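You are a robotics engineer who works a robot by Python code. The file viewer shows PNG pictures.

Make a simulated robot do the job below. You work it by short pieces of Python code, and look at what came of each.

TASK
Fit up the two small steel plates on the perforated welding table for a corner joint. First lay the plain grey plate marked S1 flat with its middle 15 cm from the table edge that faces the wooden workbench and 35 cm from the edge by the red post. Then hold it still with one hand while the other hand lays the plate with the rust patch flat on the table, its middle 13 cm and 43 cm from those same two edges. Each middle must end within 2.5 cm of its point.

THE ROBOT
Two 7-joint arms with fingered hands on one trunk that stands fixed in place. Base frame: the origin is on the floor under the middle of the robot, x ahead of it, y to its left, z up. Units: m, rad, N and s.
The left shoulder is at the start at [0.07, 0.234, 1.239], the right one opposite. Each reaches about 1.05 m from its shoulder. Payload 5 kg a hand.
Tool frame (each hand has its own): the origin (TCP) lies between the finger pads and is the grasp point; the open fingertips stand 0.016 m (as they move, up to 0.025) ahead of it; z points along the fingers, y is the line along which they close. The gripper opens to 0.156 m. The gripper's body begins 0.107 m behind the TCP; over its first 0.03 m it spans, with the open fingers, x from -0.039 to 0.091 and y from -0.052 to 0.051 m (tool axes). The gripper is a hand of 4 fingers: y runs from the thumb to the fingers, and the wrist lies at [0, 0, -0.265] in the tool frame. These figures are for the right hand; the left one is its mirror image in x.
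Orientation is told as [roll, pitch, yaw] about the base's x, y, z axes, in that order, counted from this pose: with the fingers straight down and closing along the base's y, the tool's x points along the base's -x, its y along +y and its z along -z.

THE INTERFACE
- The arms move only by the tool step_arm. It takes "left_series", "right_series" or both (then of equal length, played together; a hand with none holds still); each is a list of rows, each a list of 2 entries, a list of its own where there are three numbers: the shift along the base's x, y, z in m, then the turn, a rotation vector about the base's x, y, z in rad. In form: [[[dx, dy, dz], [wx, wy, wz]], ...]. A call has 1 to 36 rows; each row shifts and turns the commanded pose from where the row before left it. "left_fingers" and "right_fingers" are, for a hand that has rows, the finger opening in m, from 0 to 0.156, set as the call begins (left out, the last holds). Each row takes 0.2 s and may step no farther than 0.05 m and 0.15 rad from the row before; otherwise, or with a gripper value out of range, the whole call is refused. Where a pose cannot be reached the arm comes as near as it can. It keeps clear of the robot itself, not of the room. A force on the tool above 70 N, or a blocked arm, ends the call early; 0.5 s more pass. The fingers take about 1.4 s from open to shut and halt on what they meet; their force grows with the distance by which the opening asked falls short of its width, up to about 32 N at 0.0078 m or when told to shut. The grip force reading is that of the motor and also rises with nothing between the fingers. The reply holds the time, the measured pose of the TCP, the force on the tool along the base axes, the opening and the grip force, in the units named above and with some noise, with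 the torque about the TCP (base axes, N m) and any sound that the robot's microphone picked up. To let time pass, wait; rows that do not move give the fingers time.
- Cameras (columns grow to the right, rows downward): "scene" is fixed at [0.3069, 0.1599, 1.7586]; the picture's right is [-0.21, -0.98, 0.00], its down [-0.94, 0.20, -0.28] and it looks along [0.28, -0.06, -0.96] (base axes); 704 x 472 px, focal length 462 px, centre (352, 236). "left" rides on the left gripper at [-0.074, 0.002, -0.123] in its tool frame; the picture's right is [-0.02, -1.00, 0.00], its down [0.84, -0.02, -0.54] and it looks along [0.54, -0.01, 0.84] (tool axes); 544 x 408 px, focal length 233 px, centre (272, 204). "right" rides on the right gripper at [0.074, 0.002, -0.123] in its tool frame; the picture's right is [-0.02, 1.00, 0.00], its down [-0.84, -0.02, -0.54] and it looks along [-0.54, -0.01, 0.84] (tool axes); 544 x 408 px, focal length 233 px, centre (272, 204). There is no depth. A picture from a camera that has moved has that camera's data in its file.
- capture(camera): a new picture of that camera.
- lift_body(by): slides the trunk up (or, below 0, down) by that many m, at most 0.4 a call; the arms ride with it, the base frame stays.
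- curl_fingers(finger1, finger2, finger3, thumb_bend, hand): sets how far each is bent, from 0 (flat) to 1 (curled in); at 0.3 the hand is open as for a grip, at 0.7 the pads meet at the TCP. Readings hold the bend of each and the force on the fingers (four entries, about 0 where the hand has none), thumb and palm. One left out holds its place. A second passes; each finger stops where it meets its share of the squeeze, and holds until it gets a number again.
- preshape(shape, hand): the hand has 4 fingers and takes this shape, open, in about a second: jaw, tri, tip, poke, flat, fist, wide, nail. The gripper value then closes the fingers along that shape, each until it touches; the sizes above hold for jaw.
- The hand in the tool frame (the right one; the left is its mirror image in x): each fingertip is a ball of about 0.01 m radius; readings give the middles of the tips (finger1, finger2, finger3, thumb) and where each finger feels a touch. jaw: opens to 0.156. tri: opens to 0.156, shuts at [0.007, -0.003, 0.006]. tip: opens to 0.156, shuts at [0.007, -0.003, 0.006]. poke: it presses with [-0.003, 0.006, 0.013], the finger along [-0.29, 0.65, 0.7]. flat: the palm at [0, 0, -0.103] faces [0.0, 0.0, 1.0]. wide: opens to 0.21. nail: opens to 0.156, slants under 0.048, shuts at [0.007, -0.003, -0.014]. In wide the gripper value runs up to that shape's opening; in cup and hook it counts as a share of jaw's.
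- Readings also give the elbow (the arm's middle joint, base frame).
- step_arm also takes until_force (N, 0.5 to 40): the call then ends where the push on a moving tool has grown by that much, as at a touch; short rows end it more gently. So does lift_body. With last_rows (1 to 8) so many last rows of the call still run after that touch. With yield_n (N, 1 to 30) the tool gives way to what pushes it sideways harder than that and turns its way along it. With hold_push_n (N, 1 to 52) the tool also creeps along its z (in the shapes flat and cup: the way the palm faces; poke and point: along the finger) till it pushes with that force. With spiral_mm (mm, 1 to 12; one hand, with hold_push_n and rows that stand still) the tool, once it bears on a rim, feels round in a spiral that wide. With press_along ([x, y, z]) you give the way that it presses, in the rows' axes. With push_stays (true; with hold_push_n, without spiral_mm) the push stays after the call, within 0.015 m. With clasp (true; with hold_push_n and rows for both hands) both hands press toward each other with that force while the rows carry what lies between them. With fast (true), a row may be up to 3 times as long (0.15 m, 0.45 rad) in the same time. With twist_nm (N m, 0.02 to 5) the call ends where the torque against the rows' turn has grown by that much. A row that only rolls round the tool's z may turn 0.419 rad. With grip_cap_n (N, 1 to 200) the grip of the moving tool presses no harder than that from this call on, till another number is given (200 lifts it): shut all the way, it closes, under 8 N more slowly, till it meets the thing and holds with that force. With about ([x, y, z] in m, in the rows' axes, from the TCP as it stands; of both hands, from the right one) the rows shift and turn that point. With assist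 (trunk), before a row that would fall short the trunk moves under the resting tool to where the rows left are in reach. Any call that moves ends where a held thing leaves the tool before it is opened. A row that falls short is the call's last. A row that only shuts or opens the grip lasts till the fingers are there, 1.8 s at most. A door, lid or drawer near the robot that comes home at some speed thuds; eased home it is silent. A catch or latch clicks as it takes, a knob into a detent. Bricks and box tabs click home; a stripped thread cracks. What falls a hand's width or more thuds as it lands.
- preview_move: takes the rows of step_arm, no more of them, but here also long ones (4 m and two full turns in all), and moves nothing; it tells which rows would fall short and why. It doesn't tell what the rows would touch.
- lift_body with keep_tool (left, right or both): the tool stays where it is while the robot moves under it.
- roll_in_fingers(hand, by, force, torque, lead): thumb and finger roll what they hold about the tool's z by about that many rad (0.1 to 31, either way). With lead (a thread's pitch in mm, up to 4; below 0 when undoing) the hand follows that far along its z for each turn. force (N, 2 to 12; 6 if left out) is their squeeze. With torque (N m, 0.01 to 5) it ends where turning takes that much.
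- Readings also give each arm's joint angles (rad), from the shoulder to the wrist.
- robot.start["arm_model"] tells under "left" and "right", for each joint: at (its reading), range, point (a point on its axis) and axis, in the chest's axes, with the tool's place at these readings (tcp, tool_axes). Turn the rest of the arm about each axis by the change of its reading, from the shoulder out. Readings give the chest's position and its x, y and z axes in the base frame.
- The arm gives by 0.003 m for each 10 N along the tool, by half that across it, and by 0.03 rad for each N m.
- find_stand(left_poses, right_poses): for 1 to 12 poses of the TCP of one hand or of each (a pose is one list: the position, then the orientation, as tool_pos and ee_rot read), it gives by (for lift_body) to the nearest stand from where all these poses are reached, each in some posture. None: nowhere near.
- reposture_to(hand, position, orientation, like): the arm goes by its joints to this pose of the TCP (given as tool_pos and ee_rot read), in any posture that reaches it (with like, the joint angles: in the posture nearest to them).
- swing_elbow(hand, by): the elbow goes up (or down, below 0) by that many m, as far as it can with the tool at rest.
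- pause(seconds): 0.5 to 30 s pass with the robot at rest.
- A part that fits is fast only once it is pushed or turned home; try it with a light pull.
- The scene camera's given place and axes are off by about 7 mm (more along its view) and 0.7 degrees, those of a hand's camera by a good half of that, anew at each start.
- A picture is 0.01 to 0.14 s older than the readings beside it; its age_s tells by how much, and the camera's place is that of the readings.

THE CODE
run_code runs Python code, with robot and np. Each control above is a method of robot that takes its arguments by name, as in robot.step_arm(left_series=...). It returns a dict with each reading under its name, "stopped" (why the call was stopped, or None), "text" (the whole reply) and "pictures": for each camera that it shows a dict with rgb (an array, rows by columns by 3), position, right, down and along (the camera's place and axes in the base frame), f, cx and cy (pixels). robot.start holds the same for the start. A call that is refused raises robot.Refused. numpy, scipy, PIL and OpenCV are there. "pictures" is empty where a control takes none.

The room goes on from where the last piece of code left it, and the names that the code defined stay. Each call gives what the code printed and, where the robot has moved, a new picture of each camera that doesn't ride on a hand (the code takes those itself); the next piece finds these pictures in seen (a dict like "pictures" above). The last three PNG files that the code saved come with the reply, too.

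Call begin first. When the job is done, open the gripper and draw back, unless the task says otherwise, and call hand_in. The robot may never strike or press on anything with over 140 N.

Request:
begin()

```text
The code runs in /workdir/runs/start0.
t: 0.0
left_tool_pos: [0.6216, 0.4027, 1.0727]
left_ee_rot: [0.0, 0.001, 0.0]
left_wrist_force: [-1.0, 0.1, 0.1]
left_wrist_torque: [0.01, -0.03, -0.01]
left_gripper_width: 0.1558
left_grip_force: 0.0
left_shape: jaw
left_bend: [0.3, 0.3, 0.3, 0.3]
left_finger forces: [0.0, 0.0, 0.0, 0.0, 0.0, 0.0]
left_fingertips: [[-0.0228, 0.0884, 0.0057], [0.023, 0.0883, 0.0056], [0.0226, -0.0875, 0.006], [-0.0223, -0.088, 0.0062]]
left_joint angles: [1.025, 1.065, -0.681, 1.801, 1.395, -2.011, 2.154]
left_elbow: [0.2427, 0.531, 1.1625]
right_tool_pos: [0.5938, -0.1766, 1.1095]
right_ee_rot: [0.001, -0.001, -0.001]
right_wrist_force: [0.5, -0.2, 0.7]
right_wrist_torque: [-0.01, -0.03, 0.0]
right_gripper_width: 0.1562
right_grip_force: 0.1
right_shape: jaw
right_bend: [0.3, 0.3, 0.3, 0.3]
right_finger forces: [0.0, 0.0, 0.1, 0.0, 0.1, 0.0]
right_fingertips: [[0.0218, 0.0869, 0.0062], [-0.0223, 0.0872, 0.0068], [-0.0222, -0.0877, 0.006], [0.0215, -0.0866, 0.0062]]
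right_joint angles: [1.353, 0.789, -0.977, 1.614, -1.719, 2.011, 2.316]
right_elbow: [0.334, -0.4636, 1.2011]
trunk travel left (down, up): [-0.625, 0.315]
chest position: [-0.0001, -0.0001, 1.2402]
chest axes: [[1.0, 0.0002, -0.0002], [-0.0002, 1.0, -0.0001], [0.0002, 0.0001, 1.0]]
at 0 s; pictures: scene
```

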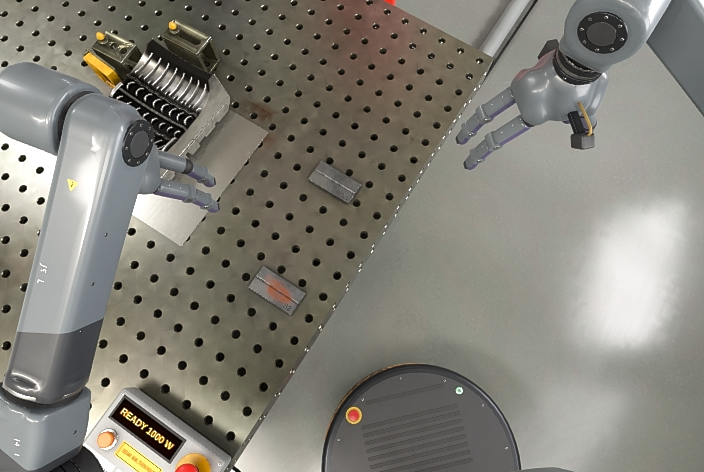

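```python
from PIL import Image
import cv2, json
print(robot.start.keys())
print(robot.start['arm_model'])
def save(p,name,s=1):
    im=Image.fromarray(np.asarray(p['rgb']).astype(np.uint8))
    if s!=1: im=im.resize((int(im.width*s),int(im.height*s)),Image.LANCZOS)
    im.save(name)
def cap(c):
    r=robot.capture(camera=c)
    return r['pictures'][c]
S0=cap('scene');L0=cap('left');R0=cap('right')
save(S0,'s.png',2);save(L0,'l.png',2);save(R0,'r.png',2)
for p in (S0,L0,R0): print({k:v for k,v in p.items() if k!='rgb'})
```

```text
dict_keys(['stopped', 'text', 't', 'left_tool_pos', 'left_ee_rot', 'left_wrist_force', 'left_wrist_torque', 'left_gripper_width', 'left_grip_force', 'left_shape', 'left_bend', 'left_finger forces', 'left_fingertips', 'left_joint angles', 'left_elbow', 'right_tool_pos', 'right_ee_rot', 'right_wrist_force', 'right_wrist_torque', 'right_gripper_width', 'right_grip_force', 'right_shape', 'right_bend', 'right_finger forces', 'right_fingertips', 'right_joint angles', 'right_elbow', 'trunk travel left (down, up)', 'chest position', 'chest axes', 'pictures', 'arm_model'])
{'left': {'at': [1.02364, 1.0643, -0.68068, 1.80188, 1.39399, -2.0101, 2.15304], 'range': [[-1.15192, 2.96706], [-0.40143, 2.56563], [-2.56563, 2.56563], [0.03491, 2.51327], [-2.86234, 2.86234], [-2.00713, 2.00713], [-3.00197, 3.00197]], 'point': [[0.0698, 0.1569, 0.0001], [0.0698, 0.2335, 0.0001], [0.1135, 0.3257, -0.0265], [0.2441, 0.5308, -0.0761], [0.3662, 0.4891, -0.0239], [0.6207, 0.4028, 0.0984], [0.6207, 0.4028, 0.0434]], 'axis': [[0.0, -1.0, -0.0001], [0.5201, -0.0001, 0.8541], [-0.4144, -0.8744, 0.2523], [0.2531, -0.377, -0.891], [-0.756, 0.4976, -0.4253], [-0.5498, -0.8353, -0.0001], [-0.0001, -0.0001, 1.0]], 'slides': [False, False, False, False, False, False, False], 'tcp':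 [0.6207, 0.4028, -0.1663], 'tool_axes': [[-1.0, -0.0002, -0.0001], [-0.0002, 1.0, 0.0001], [0.0001, 0.0001, -1.0]]}, 'right': {'at': [1.35298, 0.78924, -0.97704, 1.61373, -1.7195, 2.00992, 2.31588], 'range': [[-1.15192, 2.96706], [-0.40143, 2.56563], [-2.56563, 2.56563], [0.03491, 2.51327], [-2.86234, 2.86234], [-2.00713, 2.00713], [-3.00197, 3.00197]], 'point': [[0.0698, -0.1571, 0.0001], [0.0698, -0.2337, 0.0001], [0.1423, -0.3085, -0.016], [0.3343, -0.4639, -0.0396], [0.4478, -0.4034, 0.0135], [0.5929, -0.1771, 0.1357], [0.5929, -0.1771, 0.0807]], 'axis': [[0.0, -1.0, -0.0001], [-0.216, 0.0001, -0.9764], [0.6878, -0.7098, -0.1522], [-0.2087, -0.3942, 0.895], [0.6651, 0.6138, 0.4254], [-0.6782, 0.7349, -0.0001], [0.0002, 0.0001, -1.0]], 'slides': [False, False, False, False, False, False, False], 'tcp': [0.593, -0.1771, -0.1289], 'tool_axes': [[-1.0, -0.0002, -0.0002], [-0.0002, 1.0, 0.0001], [0.0002, 0.0001, -1.0]]}}
{'position': array([0.3069, 0.1599, 1.7586]), 'right': array([-0.2113, -0.9774,  0.    ]), 'down': array([-0.9375,  0.2026, -0.2828]), 'along': array([ 0.2764, -0.0597, -0.9592]), 'f': 462.4, 'cx': 352.0, 'cy': 236.0, 'age_s': 0.115}
{'position': array([0.6949, 0.4045, 1.1952]), 'right': array([ 0.0239, -0.9997,  0.0014]), 'down': array([-0.8381, -0.0192,  0.545 ]), 'along': array([-0.5448, -0.0143, -0.8384]), 'f': 232.9, 'cx': 272.0, 'cy': 204.0, 'age_s': 0.045}
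{'position': array([ 0.5192, -0.1754,  1.2334]), 'right': array([2.340e-02, 9.997e-01, 7.000e-04]), 'down': array([ 0.839 , -0.0201,  0.5439]), 'along': array([ 0.5437, -0.0122, -0.8392]), 'f': 232.9, 'cx': 272.0, 'cy': 204.0, 'age_s': 0.02}
at 0 s; pictures: s.png, l.png, r.png
```

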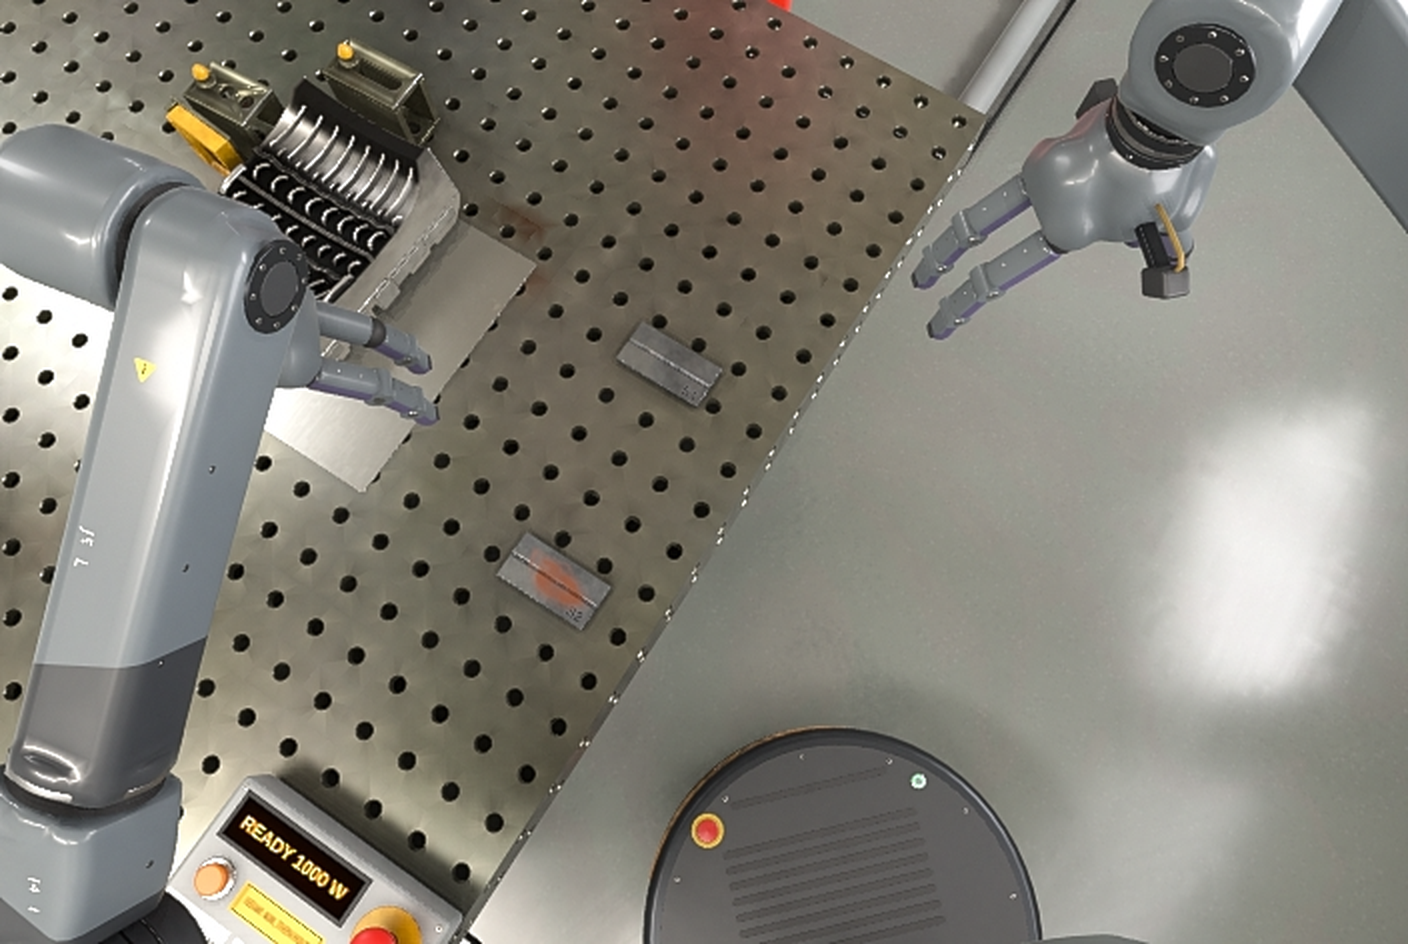

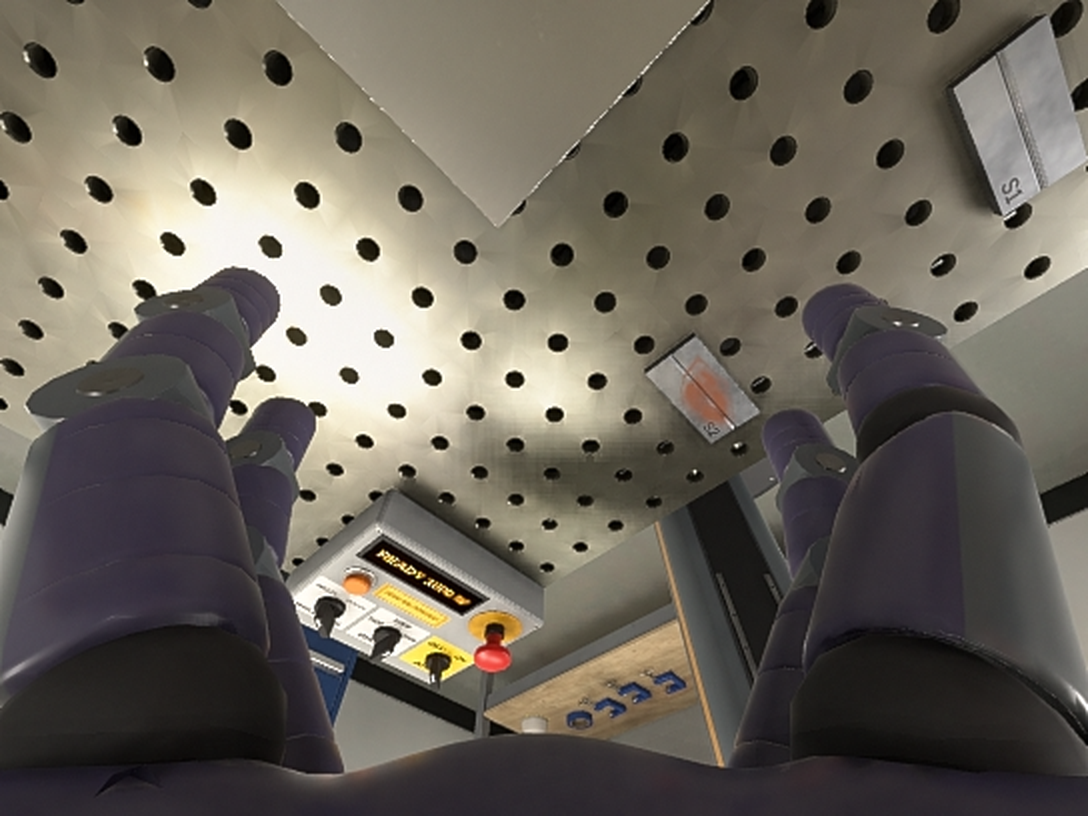

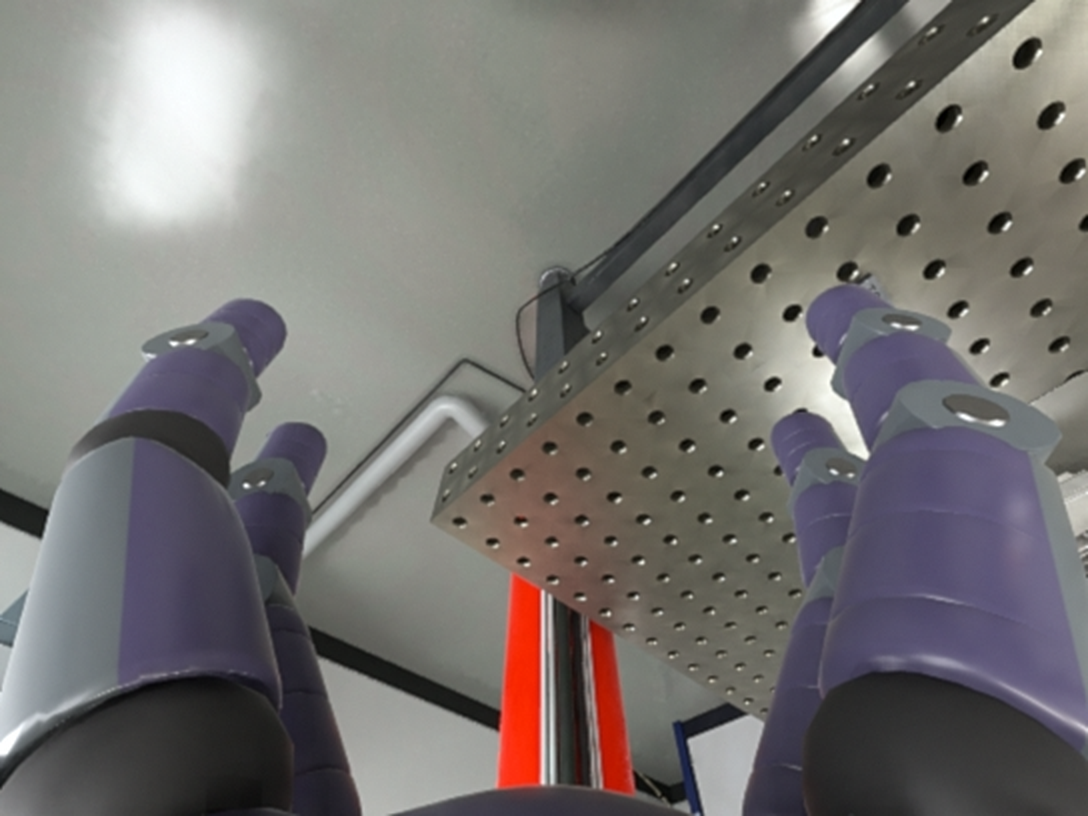

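```python
def ray(p,u,v):
    d=p['along']+p['right']*(u-p['cx'])/p['f']+p['down']*(v-p['cy'])/p['f']
    return np.array(p['position']),d/np.linalg.norm(d)
def onz(p,u,v,z):
    o,d=ray(p,u,v); return o+d*(z-o[2])/d[2]
def proj(p,X):
    d=np.array(X)-p['position']; z=d@p['along']
    return np.array([p['cx']+p['f']*(d@p['right'])/z,p['cy']+p['f']*(d@p['down'])/z])
def tri(*obs):
    A=np.zeros((3,3));b=np.zeros(3);rs=[]
    for p,u,v in obs:
        o,d=ray(p,u,v);M=np.eye(3)-np.outer(d,d);A+=M;b+=M@o;rs.append((o,M))
    X=np.linalg.solve(A,b)
    return X,[round(float(np.linalg.norm(M@(X-o))),4) for o,M in rs]
np.set_printoptions(precision=4,suppress=True)
for s,l in [((527,532),(694,333)),((611,589),(760,411)),((584,630),(712,446)),((497,573),(645,372)),((641,321),(1044,15)),((697,408),(1003,215)),((616,360),(951,87)),((363,491),(498,227))]:
    print(tri((S0,s[0]/2,s[1]/2),(L0,l[0]/2,l[1]/2)))
print('corner',tri((S0,985/2,114/2),(R0,431/2,519/2)))
def crop(p,box,name,s=6):
    im=Image.fromarray(np.asarray(p['rgb']).astype(np.uint8)).crop(box)
    im.resize((im.width*s,im.height*s),Image.BICUBIC).save(name)
crop(S0,(230,140,400,330),'c.png',6)
crop(L0,(420,0,544,130),'c2.png',7)
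```

```text
(array([0.5455, 0.2862, 0.8569]), [0.0042, 0.0042])
(array([0.4726, 0.2142, 0.8557]), [0.0051, 0.0051])
(array([0.437 , 0.2479, 0.8591]), [0.0034, 0.0034])
(array([0.5105, 0.3206, 0.858 ]), [0.0047, 0.0047])
(array([0.7416, 0.1339, 0.8668]), [0.0011, 0.0011])
(array([0.6377, 0.0948, 0.8604]), [0.0033, 0.0033])
(array([0.707 , 0.167 , 0.8629]), [0.0031, 0.0031])
(array([0.6215, 0.4392, 0.8577]), [0.0055, 0.0055])
corner (array([ 0.9413, -0.3218,  0.8246]), [0.0032, 0.0032])
at 0 s; pictures: c.png, c2.png
```

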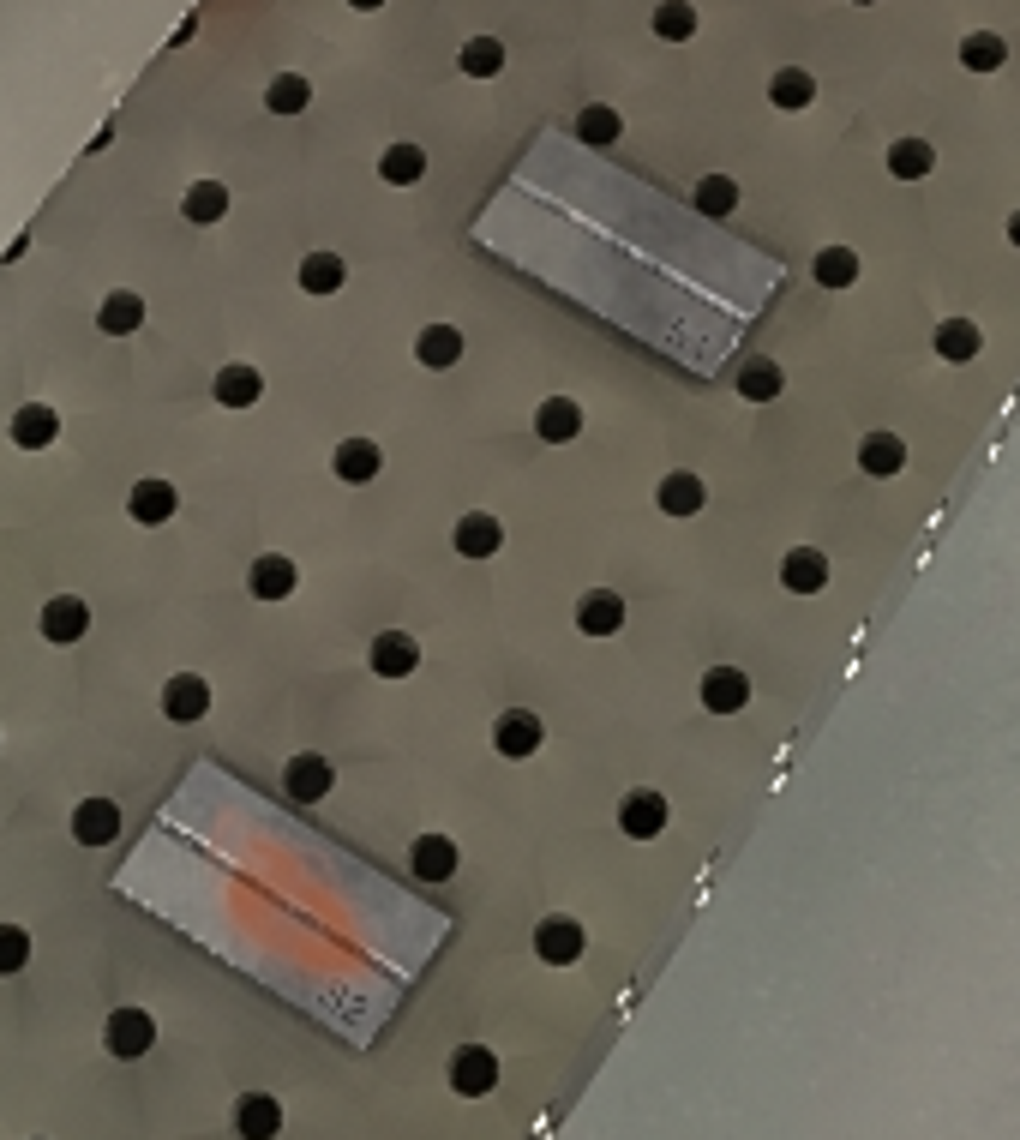

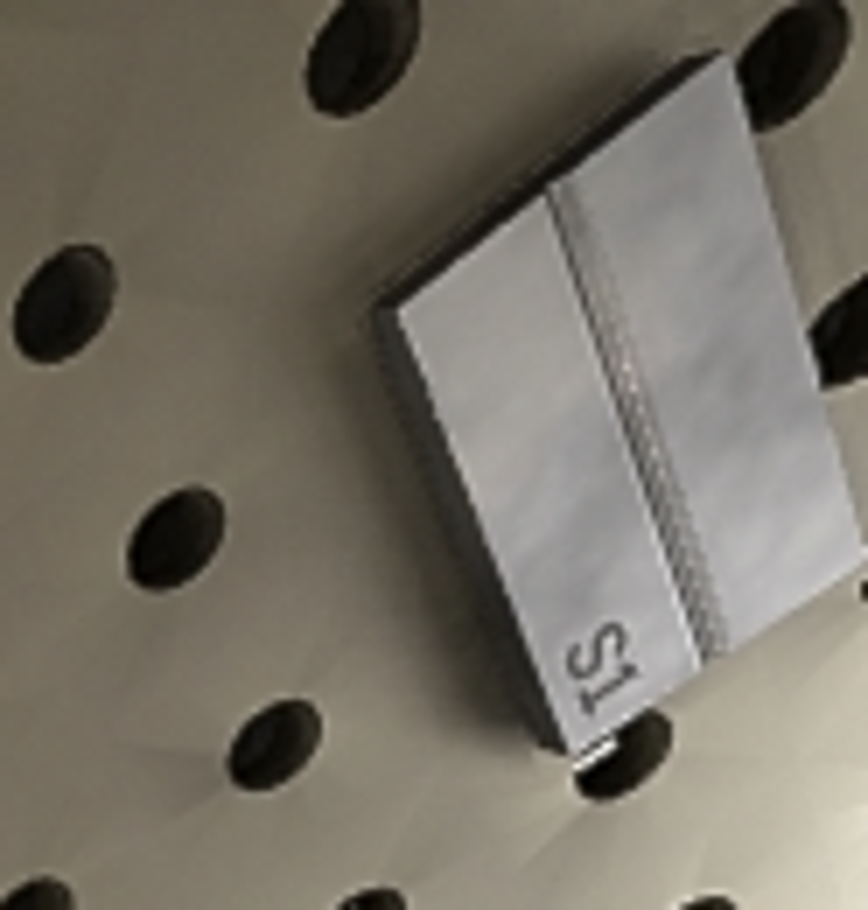

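```python
from scipy import ndimage as ndi
def holes(p,thr=0.55,amin=12,amax=600,k=31):
    g=cv2.cvtColor(np.asarray(p['rgb']).astype(np.uint8),cv2.COLOR_RGB2GRAY)
    bg=cv2.medianBlur(g,k).astype(float)
    m=g<thr*bg
    m=ndi.binary_fill_holes(m)
    lab,n=ndi.label(m);out=[]
    for i,sl in enumerate(ndi.find_objects(lab)):
        mm=lab[sl]==i+1;a=mm.sum()
        if a<amin or a>amax: continue
        if sl[0].start==0 or sl[1].start==0 or sl[0].stop==g.shape[0] or sl[1].stop==g.shape[1]: continue
        ys,xs=np.nonzero(mm);C=np.cov(np.vstack([xs,ys]));ev=np.linalg.eigvalsh(C+np.eye(2)/12)
        fill=a/(4*np.pi*np.sqrt(ev[0]*ev[1]))
        if fill<0.93 or ev[0]/ev[1]<0.2: continue
        out.append((xs.mean()+sl[1].start+0.5,ys.mean()+sl[0].start+0.5,a))
    return np.array(out)
def topview(p,z,x0=0.2,x1=1.1,y0=-0.45,y1=0.65,res=0.001):
    xs=np.arange(x1,x0,-res);ys=np.arange(y1,y0,-res)
    X,Y=np.meshgrid(xs,ys,indexing='ij')
    D=np.stack([X,Y,np.full_like(X,z)],-1)-p['position']
    Z=D@p['along']
    U=p['cx']+p['f']*(D@p['right'])/Z-0.5;V=p['cy']+p['f']*(D@p['down'])/Z-0.5
    U[Z<=0]=-9
    return cv2.remap(np.asarray(p['rgb']).astype(np.uint8),U.astype(np.float32),V.astype(np.float32),cv2.INTER_CUBIC)
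Image.fromarray(topview(S0,0.85)).save('t.png')
H=holes(S0,k=21,amax=100)
P=np.array([onz(S0,u,v,0.85) for u,v,a in H])
print(len(H))
for nm,(u,v) in dict(corner=(985,114),e1=(775,0),e2=(480,915),e3=(700,560)).items(): print(nm,onz(S0,u/2,v/2,0.85))
from scipy.spatial import cKDTree
T=cKDTree(P[:,:2]);d,i=T.query(P[:,:2],2);print(np.median(d[:,1]))
pairs=T.query_pairs(0.056,output_type='ndarray');dv=P[pairs[:,0],:2]-P[pairs[:,1],:2];ln=np.linalg.norm(dv,axis=1);ok=ln>0.044
print(np.median(ln[ok]),np.degrees(np.median(np.arctan2(dv[ok,1],dv[ok,0])%(np.pi/2))))
```

```text
140
corner [ 0.9219 -0.3054  0.85  ]
e1 [ 1.1305 -0.1056  0.85  ]
e2 [0.206  0.3874 0.85  ]
e3 [0.4802 0.1266 0.85  ]
0.05002732541037787
0.05043524919601403 44.9674566408763
at 0 s; pictures: t.png
```

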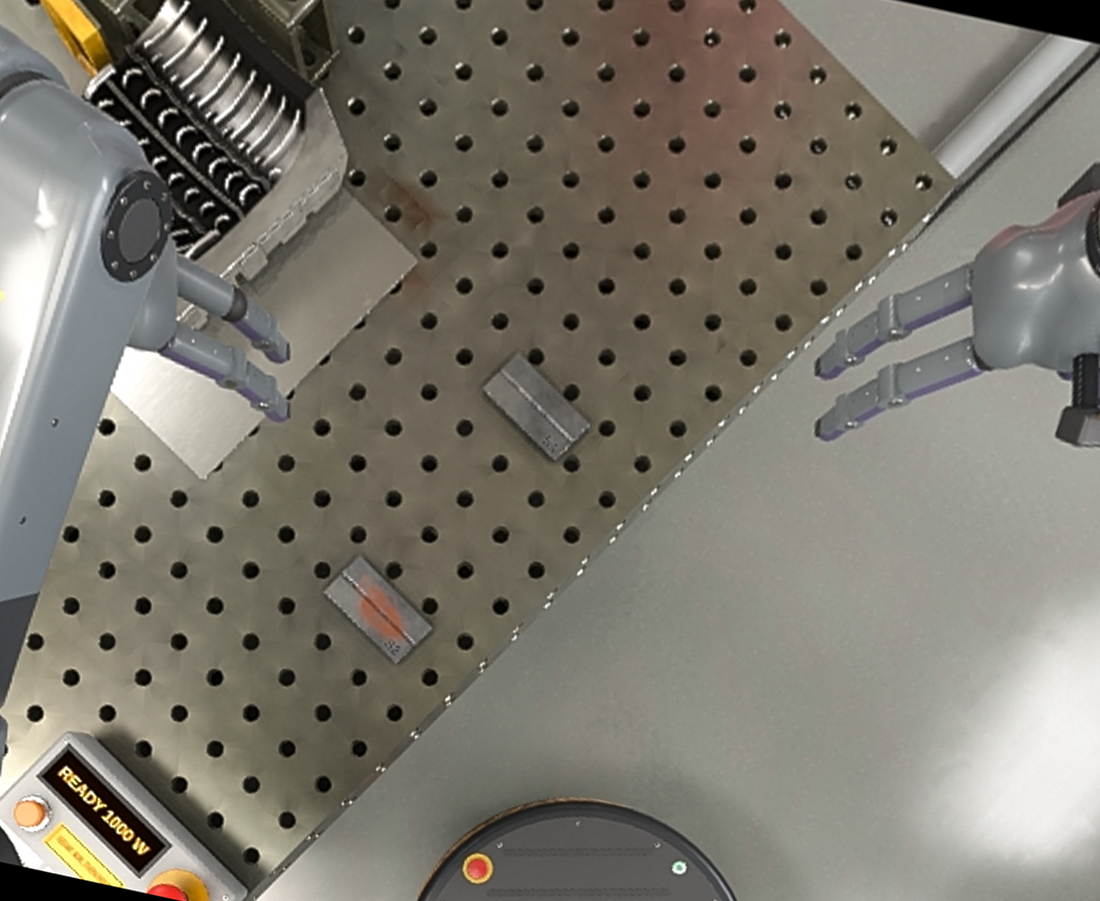

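```python
from scipy.spatial.transform import Rotation as Rot
Rbase=np.diag([-1.,1,-1])
last=robot.start
def rpy2R(rpy): return Rot.from_euler('xyz',rpy).as_matrix()@Rbase
def R2rpy(R): return Rot.from_matrix(R@Rbase.T).as_euler('xyz')
def pose(h,r=None):
    r=r or last
    return np.array(r[h+'_tool_pos']),rpy2R(r[h+'_ee_rot'])
def yawR(deg): return rpy2R([0,0,np.radians(deg)])
def show(r,hs=('left','right')):
    print('t',r['t'],'stopped',r['stopped'])
    for h in hs:
        print(' ',h,'pos',np.array(r[h+'_tool_pos']),'rpy',np.degrees(r[h+'_ee_rot']).round(1),'F',r[h+'_wrist_force'],'T',r[h+'_wrist_torque'],'w',r[h+'_gripper_width'],'g',r[h+'_grip_force'])
        print('     ff',r[h+'_finger forces'],'q',r[h+'_joint angles'],'elbow',r[h+'_elbow'])
def rows_to(h,p=None,R=None,step=0.03,astep=0.12,rv=None):
    p0,R0_=pose(h)
    dp=np.zeros(3) if p is None else np.array(p)-p0
    if rv is None: rv=np.zeros(3) if R is None else Rot.from_matrix(R@R0_.T).as_rotvec()
    rv=np.array(rv,float)
    n=int(max(1,np.ceil(np.linalg.norm(dp)/step),np.ceil(np.linalg.norm(rv)/astep)))
    return [[(dp/n).tolist(),(rv/n).tolist()] for _ in range(n)]
def step(h,rows,fingers=None,**kw):
    global last
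    a={h+'_series':rows}
    if fingers is not None: a[h+'_fingers']=fingers
    last=robot.step_arm(**a,**kw);return last
Z0=[[0,0,0],[0,0,0]]
def go(h,p=None,R=None,step_=0.03,astep=0.12,rv=None,fingers=None,**kw):
    rows=rows_to(h,p,R,step_,astep,rv)
    while rows:
        r=step(h,rows[:36],fingers,**kw);rows=rows[36:]
        if r['stopped']: break
    show(r,(h,));return r
for rv in (45,-135):
    r=robot.preview_move(right_series=rows_to('right',[0.693,0.114,1.0],rv=[0,0,np.radians(rv)])+[[[0,0,-0.135],[0,0,0]],[[0.085,-0.065,0],[0,0,0]]])
    print(rv,r['text'])
for rv in (45,-135):
    r=robot.preview_move(left_series=rows_to('left',[0.49,0.272,1.0],rv=[0,0,np.radians(rv)])+[[[0,0,-0.135],[0,0,0]]])
    print(rv,r['text'])
```

```text
45 every row is in reach
right fingertips at the last pose, as now bent (base frame): [[0.7, 0.094, 0.859], [0.731, 0.125, 0.859], [0.854, 0.002, 0.859], [0.823, -0.029, 0.859]]
-135 right hand would fall short: row 8, 9, 10, 11, 12, 13, 14, 15, 16, 17, 18, 19, 20, 21, 22 (row 8: joint 3, 7 at its end (1 is at the shoulder); short by 0.008 m and 0.07 rad; another posture of the arm reaches the last pose; with assist the robot looks for a place from which the rows are in reach)
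right fingertips at the last pose, as now bent (base frame): [[0.855, 0.002, 0.859], [0.824, -0.029, 0.859], [0.701, 0.094, 0.859], [0.732, 0.125, 0.859]]
45 left hand would fall short: row 6, 7, 8 (row 6: joint 7 at its end (1 is at the shoulder); short by 0.027 m and 0.105 rad; another posture of the arm reaches the last pose; with assist the robot looks for a place from which the rows are in reach)
left fingertips at the last pose, as now bent (base frame): [[0.443, 0.35, 0.859], [0.412, 0.319, 0.859], [0.536, 0.194, 0.859], [0.567, 0.225, 0.859]]
-135 every row is in reach
left fingertips at the last pose, as now bent (base frame): [[0.536, 0.195, 0.86], [0.567, 0.226, 0.86], [0.442, 0.351, 0.86], [0.411, 0.32, 0.86]]
at 0 s; pictures: scene
```

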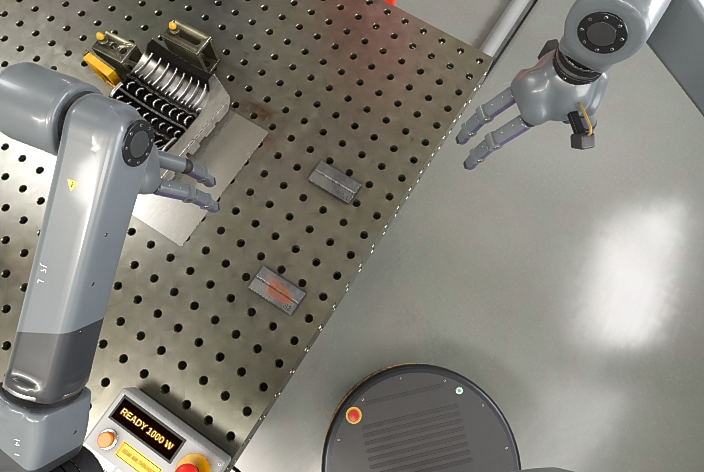

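```python
go('right',[0.693,0.114,1.06],yawR(45),fingers=0.12)
R1=cap('right');save(R1,'r1.png',2)
go('right',[0.693,0.114,0.95],yawR(45))
R2=cap('right');save(R2,'r2.png',2)
print(last['text'])
```

```text
t 3.4 stopped None
  right pos [0.6921 0.116  1.06  ] rpy [-0.1  0.2 45.2] F [0.1, -0.6, -0.2] T [-0.02, 0.0, 0.0] w 0.1194 g 0.1
     ff [0.0, 0.0, 0.0, 0.1, 0.0, 0.0] q [1.602, 0.003, -1.361, 0.792, -1.698, 1.744, 1.564] elbow [0.4199, -0.2016, 1.257]
t 5.3 stopped None
  right pos [0.6923 0.1115 0.952 ] rpy [ 0.1 -0.1 44.7] F [0.1, 0.4, 0.1] T [-0.01, -0.04, 0.03] w 0.1194 g 0.1
     ff [0.0, 0.0, 0.1, 0.0, 0.0, 0.0] q [1.466, 0.042, -1.424, 0.846, -1.742, 1.606, 1.585] elbow [0.4208, -0.2162, 1.206]
t: 5.3
left_tool_pos: [0.6217, 0.4028, 1.0725]
left_ee_rot: [0.0, 0.001, 0.0]
left_wrist_force: [0.4, 0.6, -0.1]
left_wrist_torque: [0.0, -0.03, -0.02]
left_gripper_width: 0.1558
left_grip_force: 0.1
left_shape: jaw
left_bend: [0.3, 0.3, 0.3, 0.3]
left_finger forces: [0.0, 0.0, 0.1, 0.0, 0.0, 0.0]
left_fingertips: [[-0.0228, 0.0884, 0.0057], [0.023, 0.0883, 0.0056], [0.0226, -0.0875, 0.006], [-0.0223, -0.088, 0.0062]]
left_joint angles: [1.025, 1.065, -0.681, 1.801, 1.395, -2.009, 2.152]
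left_elbow: [0.2427, 0.531, 1.1625]
right_tool_pos: [0.6923, 0.1115, 0.952]
right_ee_rot: [0.001, -0.001, 0.78]
right_wrist_force: [0.1, 0.4, 0.1]
right_wrist_torque: [-0.01, -0.04, 0.03]
right_gripper_width: 0.1194
right_grip_force: 0.1
right_shape: jaw
right_bend: [0.39, 0.39, 0.39, 0.4]
right_finger forces: [0.0, 0.0, 0.1, 0.0, 0.0, 0.0]
right_fingertips: [[0.0222, 0.0695, 0.0075], [-0.0222, 0.0687, 0.007], [-0.0215, -0.0691, 0.0073], [0.0223, -0.0695, 0.0058]]
right_joint angles: [1.466, 0.042, -1.424, 0.846, -1.742, 1.606, 1.585]
right_elbow: [0.4208, -0.2162, 1.206]
right joints allow a turn about the tool's z of: [1.396, -4.538]
trunk travel left (down, up): [-0.625, 0.315]
chest position: [-0.0002, -0.0001, 1.2402]
chest axes: [[1.0, 0.0, -0.0001], [0.0, 1.0, -0.0001], [0.0001, 0.0001, 1.0]]
at 5 s; pictures: scene, r1.png, r2.png
```

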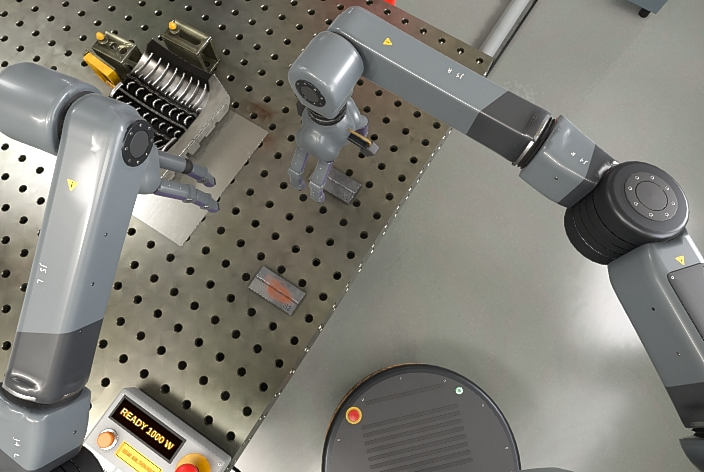

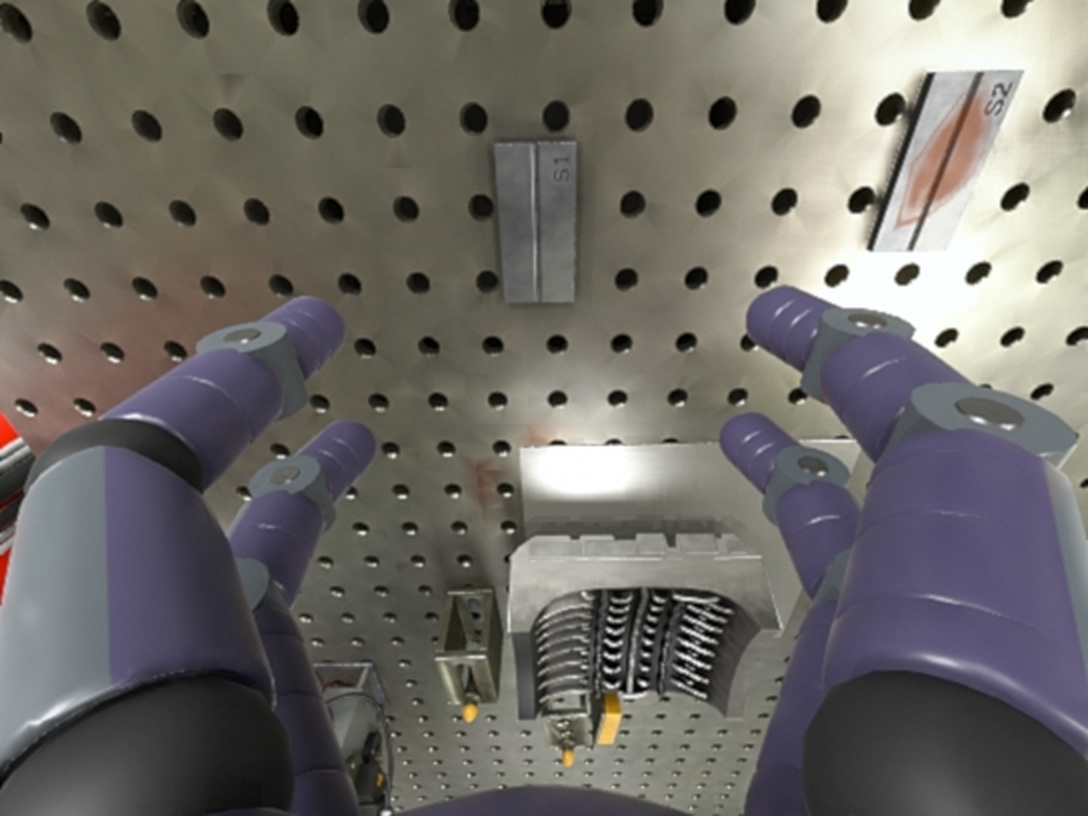

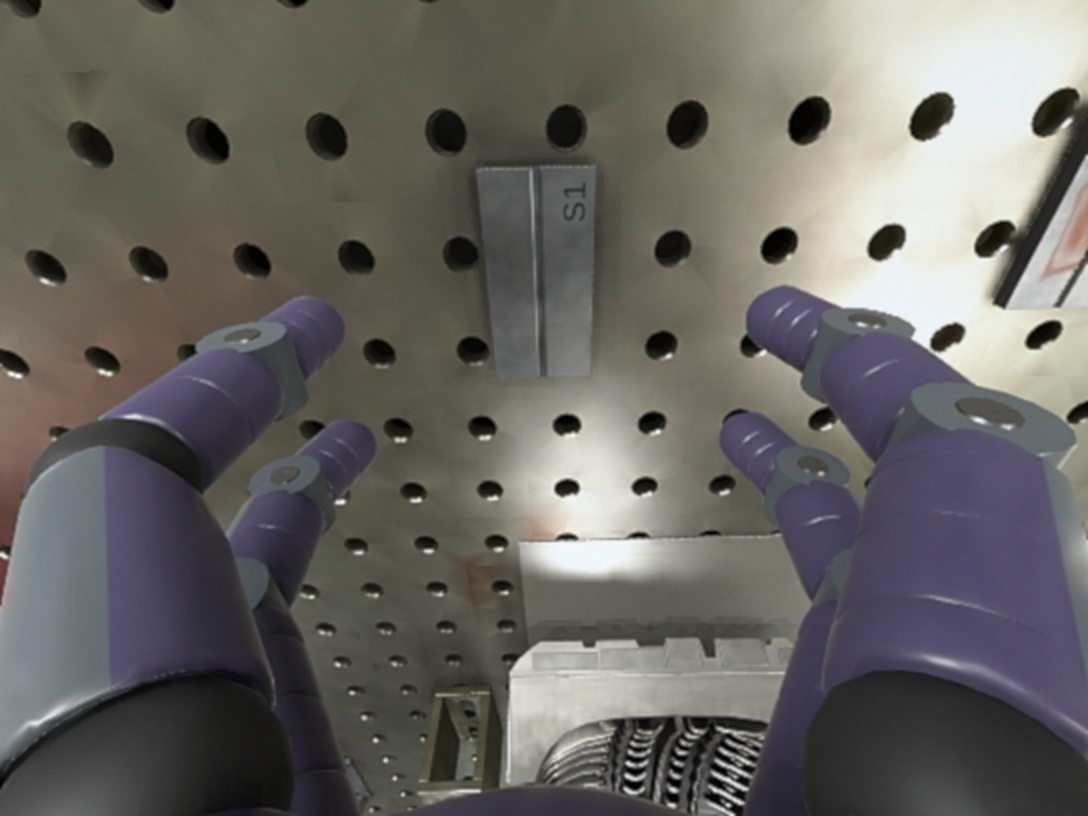

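```python
from scipy.optimize import least_squares
# table frame: A = from near edge, B = from red-post edge, z up
TO=np.array([0.922,-0.305,0.852]);Tyaw=np.radians(45)
def TR(): return Rot.from_euler('z',Tyaw).as_matrix()
def t2b(X): return TO+TR()@np.array(X)
def b2t(X): return TR().T@(np.array(X)-TO)
def register(p,H=None,maxd=0.45,verbose=True,**kw):
    if H is None: H=holes(p,**kw)
    q=dict(p);q['position']=b2t(p['position'])
    for k in('right','down','along'): q[k]=TR().T@p[k]
    base=dict(q)
    def mk(x):
        r=Rot.from_rotvec(x[3:]).as_matrix();o=dict(base);o['position']=base['position']+x[:3]
        for k in('right','down','along'): o[k]=r@base[k]
        return o
    x=np.zeros(6)
    for it,tol in enumerate((0.02,0.012,0.005,0.003)):
        q=mk(x);P=np.array([onz(q,u,v,0) for u,v,a in H])
        G=np.round((P[:,:2]-0.025)/0.05)*0.05+0.025
        ok=(np.linalg.norm(P[:,:2]-G,axis=1)<tol)&(G.min(1)>0)&(np.linalg.norm(P[:,:2]-q['position'][:2],axis=1)<maxd)
        def f(x):
            q=mk(x);return np.concatenate([proj(q,[*g,0])-h[:2] for g,h in zip(G[ok],H[ok])])
        s=least_squares(f,x,loss='soft_l1',f_scale=0.5);x=s.x
    q=mk(x)
    if verbose: print('n',ok.sum(),'rms',np.sqrt(np.mean(s.fun**2)).round(2),'dpos(table)',x[:3],'drot deg',np.degrees(x[3:]).round(2))
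    return q
qS0=register(S0,k=21,amax=100,maxd=0.8)
qR1=register(R1,k=41);qR2=register(R2,k=51);qL0=register(L0,k=41);qR0=register(R0,k=41)
for nm,(u,v) in dict(corner=(985,114),e1=(775,0),e2=(480,915),e3=(700,560)).items(): print(nm,onz(qS0,u/2,v/2,0))
print('corner R0',onz(qR0,431/2,519/2,0))
S1c=[[(qR1,495/2,143/2),(qR2,477/2,169/2),(qS0,230+787/6,140+270/6)],
 [(qR1,576/2,142/2),(qR2,596/2,166/2),(qS0,230+708/6,140+378/6),(qL0,420+570/7,755/7)],
 [(qR1,574/2,302/2),(qR2,591/2,376/2),(qS0,230+470/6,140+232/6),(qL0,420+397/7,312/7)],
 [(qR1,506/2,303/2),(qR2,497/2,377/2),(qS0,230+550/6,140+124/6),(qL0,420+725/7,55/7)]]
for c in S1c: print(tri(*c))
S2c=[[(qR1,935/2,72/2),(qS0,230+454/6,140+920/6),(qL0,760/2,411/2)],
[(qR1,1023/2,70/2),(qS0,230+364/6,140+1048/6),(qL0,712/2,446/2)],
[(qR1,947/2,249/2),(qS0,230+108/6,140+882/6),(qL0,645/2,372/2)],
[(qR1,874/2,250/2),(qS0,230+203/6,140+755/6),(qL0,694/2,333/2)]]
for c in S2c: print(tri(*c))
```

```text
n 131 rms 0.12 dpos(table) [ 0.0148  0.0109 -0.0046] drot deg [-0.65  0.47 -0.15]
n 55 rms 0.14 dpos(table) [0.009  0.0075 0.0006] drot deg [0.03 0.07 0.09]
n 35 rms 0.28 dpos(table) [0.0095 0.0074 0.0019] drot deg [-0.08  0.09  0.08]
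n 66 rms 0.1 dpos(table) [0.0102 0.0076 0.0043] drot deg [ 0.29 -0.    0.13]
n 18 rms 0.12 dpos(table) [0.0099 0.0081 0.0017] drot deg [0.07 0.08 0.09]
corner [ 0.0052 -0.001   0.    ]
e1 [ 0.2934 -0.0061  0.    ]
e2 [-0.0096  0.9937  0.    ]
e3 [-0.0008  0.6188  0.    ]
corner R0 [-0.0011  0.0053  0.    ]
(array([0.0881, 0.4374, 0.0062]), [0.0003, 0.0005, 0.0001])
(array([0.0886, 0.4869, 0.008 ]), [0.0005, 0.0002, 0.0004, 0.0002])
(array([0.1879, 0.4873, 0.009 ]), [0.0003, 0.0003, 0.0007, 0.0005])
(array([0.1876, 0.4377, 0.0087]), [0.0007, 0.0003, 0.0008, 0.0004])
(array([0.0572, 0.6889, 0.0068]), [0.0005, 0.0004, 0.0004])
(array([0.0569, 0.7385, 0.0094]), [0.0017, 0.0004, 0.0017])
(array([0.1574, 0.7393, 0.0066]), [0.0015, 0.0009, 0.001])
(array([0.1574, 0.6895, 0.0057]), [0.0022, 0.0012, 0.0016])
at 5 s; pictures: none, as the robot has not moved
```

```python
TO=TO-TR()@np.array([0.0096,0.0076,0.0015]);print(TO)
c1=t2b([0.138,0.4623,0]);print(c1)
go('right',[c1[0],c1[1],0.90],yawR(45),fingers=0.078)
go('right',[c1[0],c1[1],0.885],yawR(45),step_=0.01)
step('right',[Z0]*2);show(last,('right',));print(last['right_fingertips'])
R3=cap('right');save(R3,'r1.png',2)
qR3=register(R3,k=71,amax=1200)
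print('tcp in table',b2t(pose('right')[0]))
```

```text
[ 0.9206 -0.3172  0.8505]
[0.6913 0.1073 0.8505]
t 6.2 stopped None
  right pos [0.6923 0.1069 0.8984] rpy [ 0.2 -0.1 45.3] F [0.2, 0.8, -0.7] T [-0.04, 0.01, 0.03] w 0.0858 g 11.7
     ff [0.0, 0.0, 0.0, 0.0, 0.0, 0.0] q [1.401, 0.045, -1.456, 0.834, -1.765, 1.534, 1.564] elbow [0.4171, -0.216, 1.1859]
t 7.1 stopped None
  right pos [0.6916 0.1068 0.8852] rpy [ 0.1  0.  45.3] F [-0.3, 0.0, -0.9] T [-0.02, 0.03, -0.02] w 0.077 g 0.1
     ff [0.0, 0.0, 0.0, 0.1, 0.0, 0.0] q [1.388, 0.044, -1.463, 0.831, -1.772, 1.518, 1.564] elbow [0.4151, -0.2177, 1.177]
t 7.5 stopped None
  right pos [0.6916 0.1068 0.8856] rpy [ 0.1 -0.1 45.3] F [0.1, 0.4, -0.6] T [0.01, 0.01, -0.01] w 0.0772 g 0.2
     ff [0.0, 0.1, 0.0, 0.0, 0.0, 0.0] q [1.388, 0.044, -1.463, 0.831, -1.772, 1.518, 1.564] elbow [0.4151, -0.2177, 1.177]
[[0.0226, 0.0469, 0.0058], [-0.0215, 0.0491, 0.0055], [-0.0216, -0.0474, 0.0063], [0.0222, -0.0481, 0.006]]
n 21 rms 0.66 dpos(table) [ 0.0006  0.0002 -0.0013] drot deg [-0.17  0.35  0.04]
tcp in table [0.1379 0.4617 0.0351]
at 8 s; pictures: scene, r1.png
```

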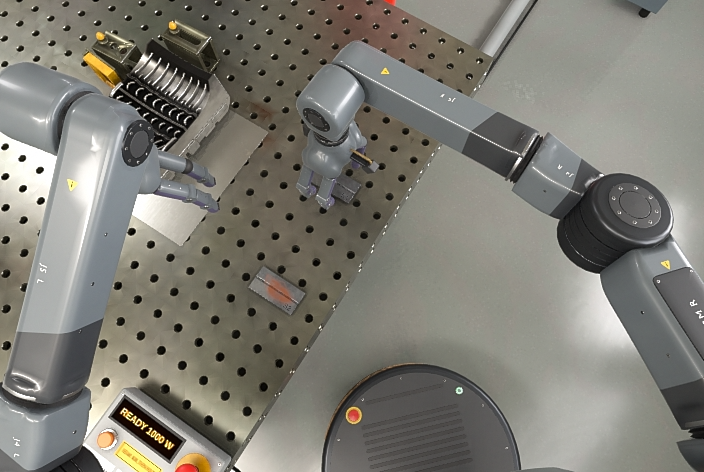

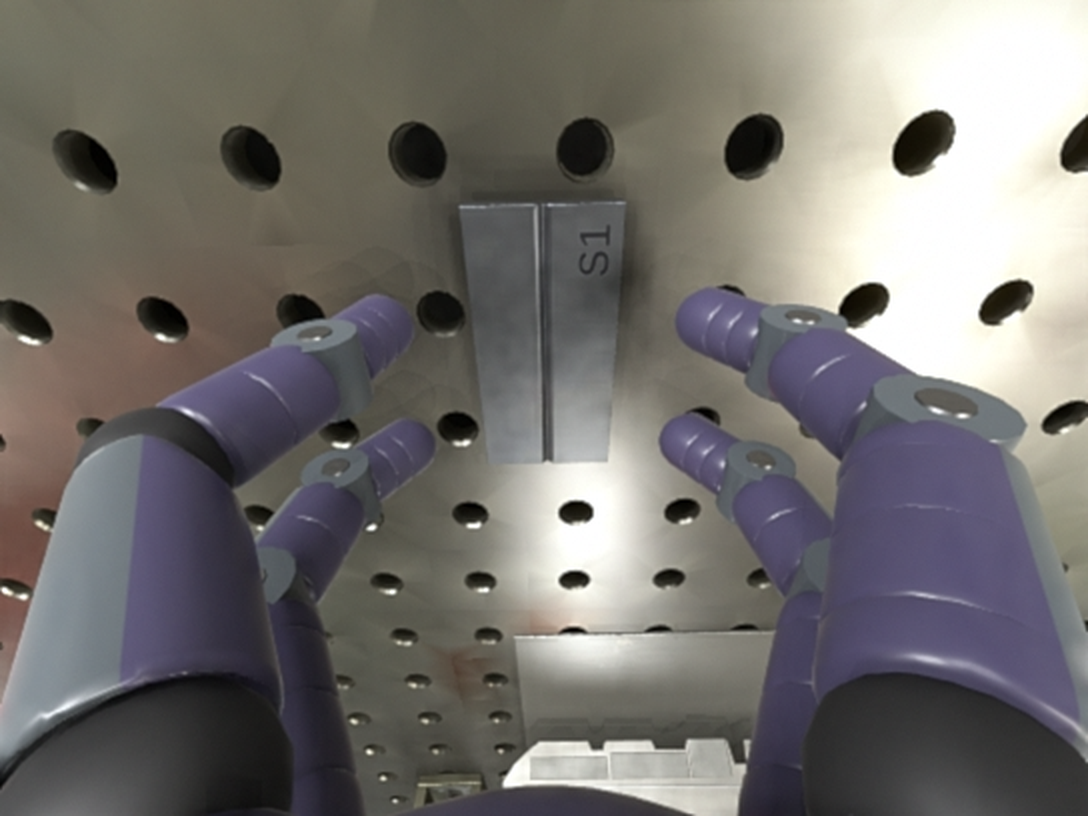

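```python
step('right',[[[0,0,-0.005],[0,0,0]]]*2,fingers=0.066)
step('right',[Z0]*2);show(last,('right',))
step('right',[[[0,0,-0.001],[0,0,0]]]*16,until_force=3);print(last['text'])
R4=cap('right');save(R4,'r1.png',2)
```

```text
t 8.9 stopped None
  right pos [0.6927 0.1062 0.8758] rpy [-0.4  0.1 45.1] F [-0.1, 0.0, -0.5] T [0.0, -0.03, 0.01] w 0.0657 g 0.1
     ff [0.1, 0.1, 0.0, 0.0, 0.1, 0.0] q [1.377, 0.035, -1.471, 0.815, -1.778, 1.506, 1.56] elbow [0.4175, -0.2129, 1.1772]
t: 11.4
left_tool_pos: [0.6218, 0.4029, 1.0724]
left_ee_rot: [0.0, 0.001, 0.0]
left_wrist_force: [0.0, 0.5, 0.4]
left_wrist_torque: [0.01, -0.01, 0.03]
left_gripper_width: 0.1558
left_grip_force: 0.0
left_shape: jaw
left_bend: [0.3, 0.3, 0.3, 0.3]
left_finger forces: [0.1, 0.0, 0.0, 0.0, 0.0, 0.1]
left_fingertips: [[-0.0228, 0.0884, 0.0057], [0.023, 0.0883, 0.0056], [0.0226, -0.0875, 0.006], [-0.0223, -0.088, 0.0062]]
left_joint angles: [1.025, 1.065, -0.681, 1.801, 1.395, -2.009, 2.152]
left_elbow: [0.2427, 0.531, 1.1625]
right_tool_pos: [0.6902, 0.1054, 0.8673]
right_ee_rot: [-0.005, 0.001, 0.788]
right_wrist_force: [-0.1, -0.7, 0.6]
right_wrist_torque: [0.01, 0.05, -0.05]
right_gripper_width: 0.0657
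right_grip_force: 0.0
right_shape: jaw
right_bend: [0.53, 0.53, 0.53, 0.53]
right_finger forces: [0.2, 0.4, 0.0, 0.1, 0.0, 0.1]
right_fingertips: [[0.0222, 0.0424, 0.0062], [-0.0223, 0.0421, 0.0059], [-0.0219, -0.0424, 0.0064], [0.0218, -0.0418, 0.0064]]
right_touch: [-, [-0.0238, 0.0421, 0.0168], -, -]
right_joint angles: [1.368, 0.035, -1.475, 0.813, -1.782, 1.496, 1.56]
right_elbow: [0.4152, -0.2118, 1.1689]
right joints allow a turn about the tool's z of: [1.396, -4.538]
trunk travel left (down, up): [-0.625, 0.315]
chest position: [-0.0001, -0.0, 1.2402]
chest axes: [[1.0, 0.0, -0.0001], [0.0, 1.0, -0.0002], [0.0001, 0.0002, 1.0]]
stopped in row 10 (right hand): the force on the tool changed by as much as was asked; the commanded pose now lies on the row's line, as far along as the tool got
at 11 s; pictures: scene, r1.png
```

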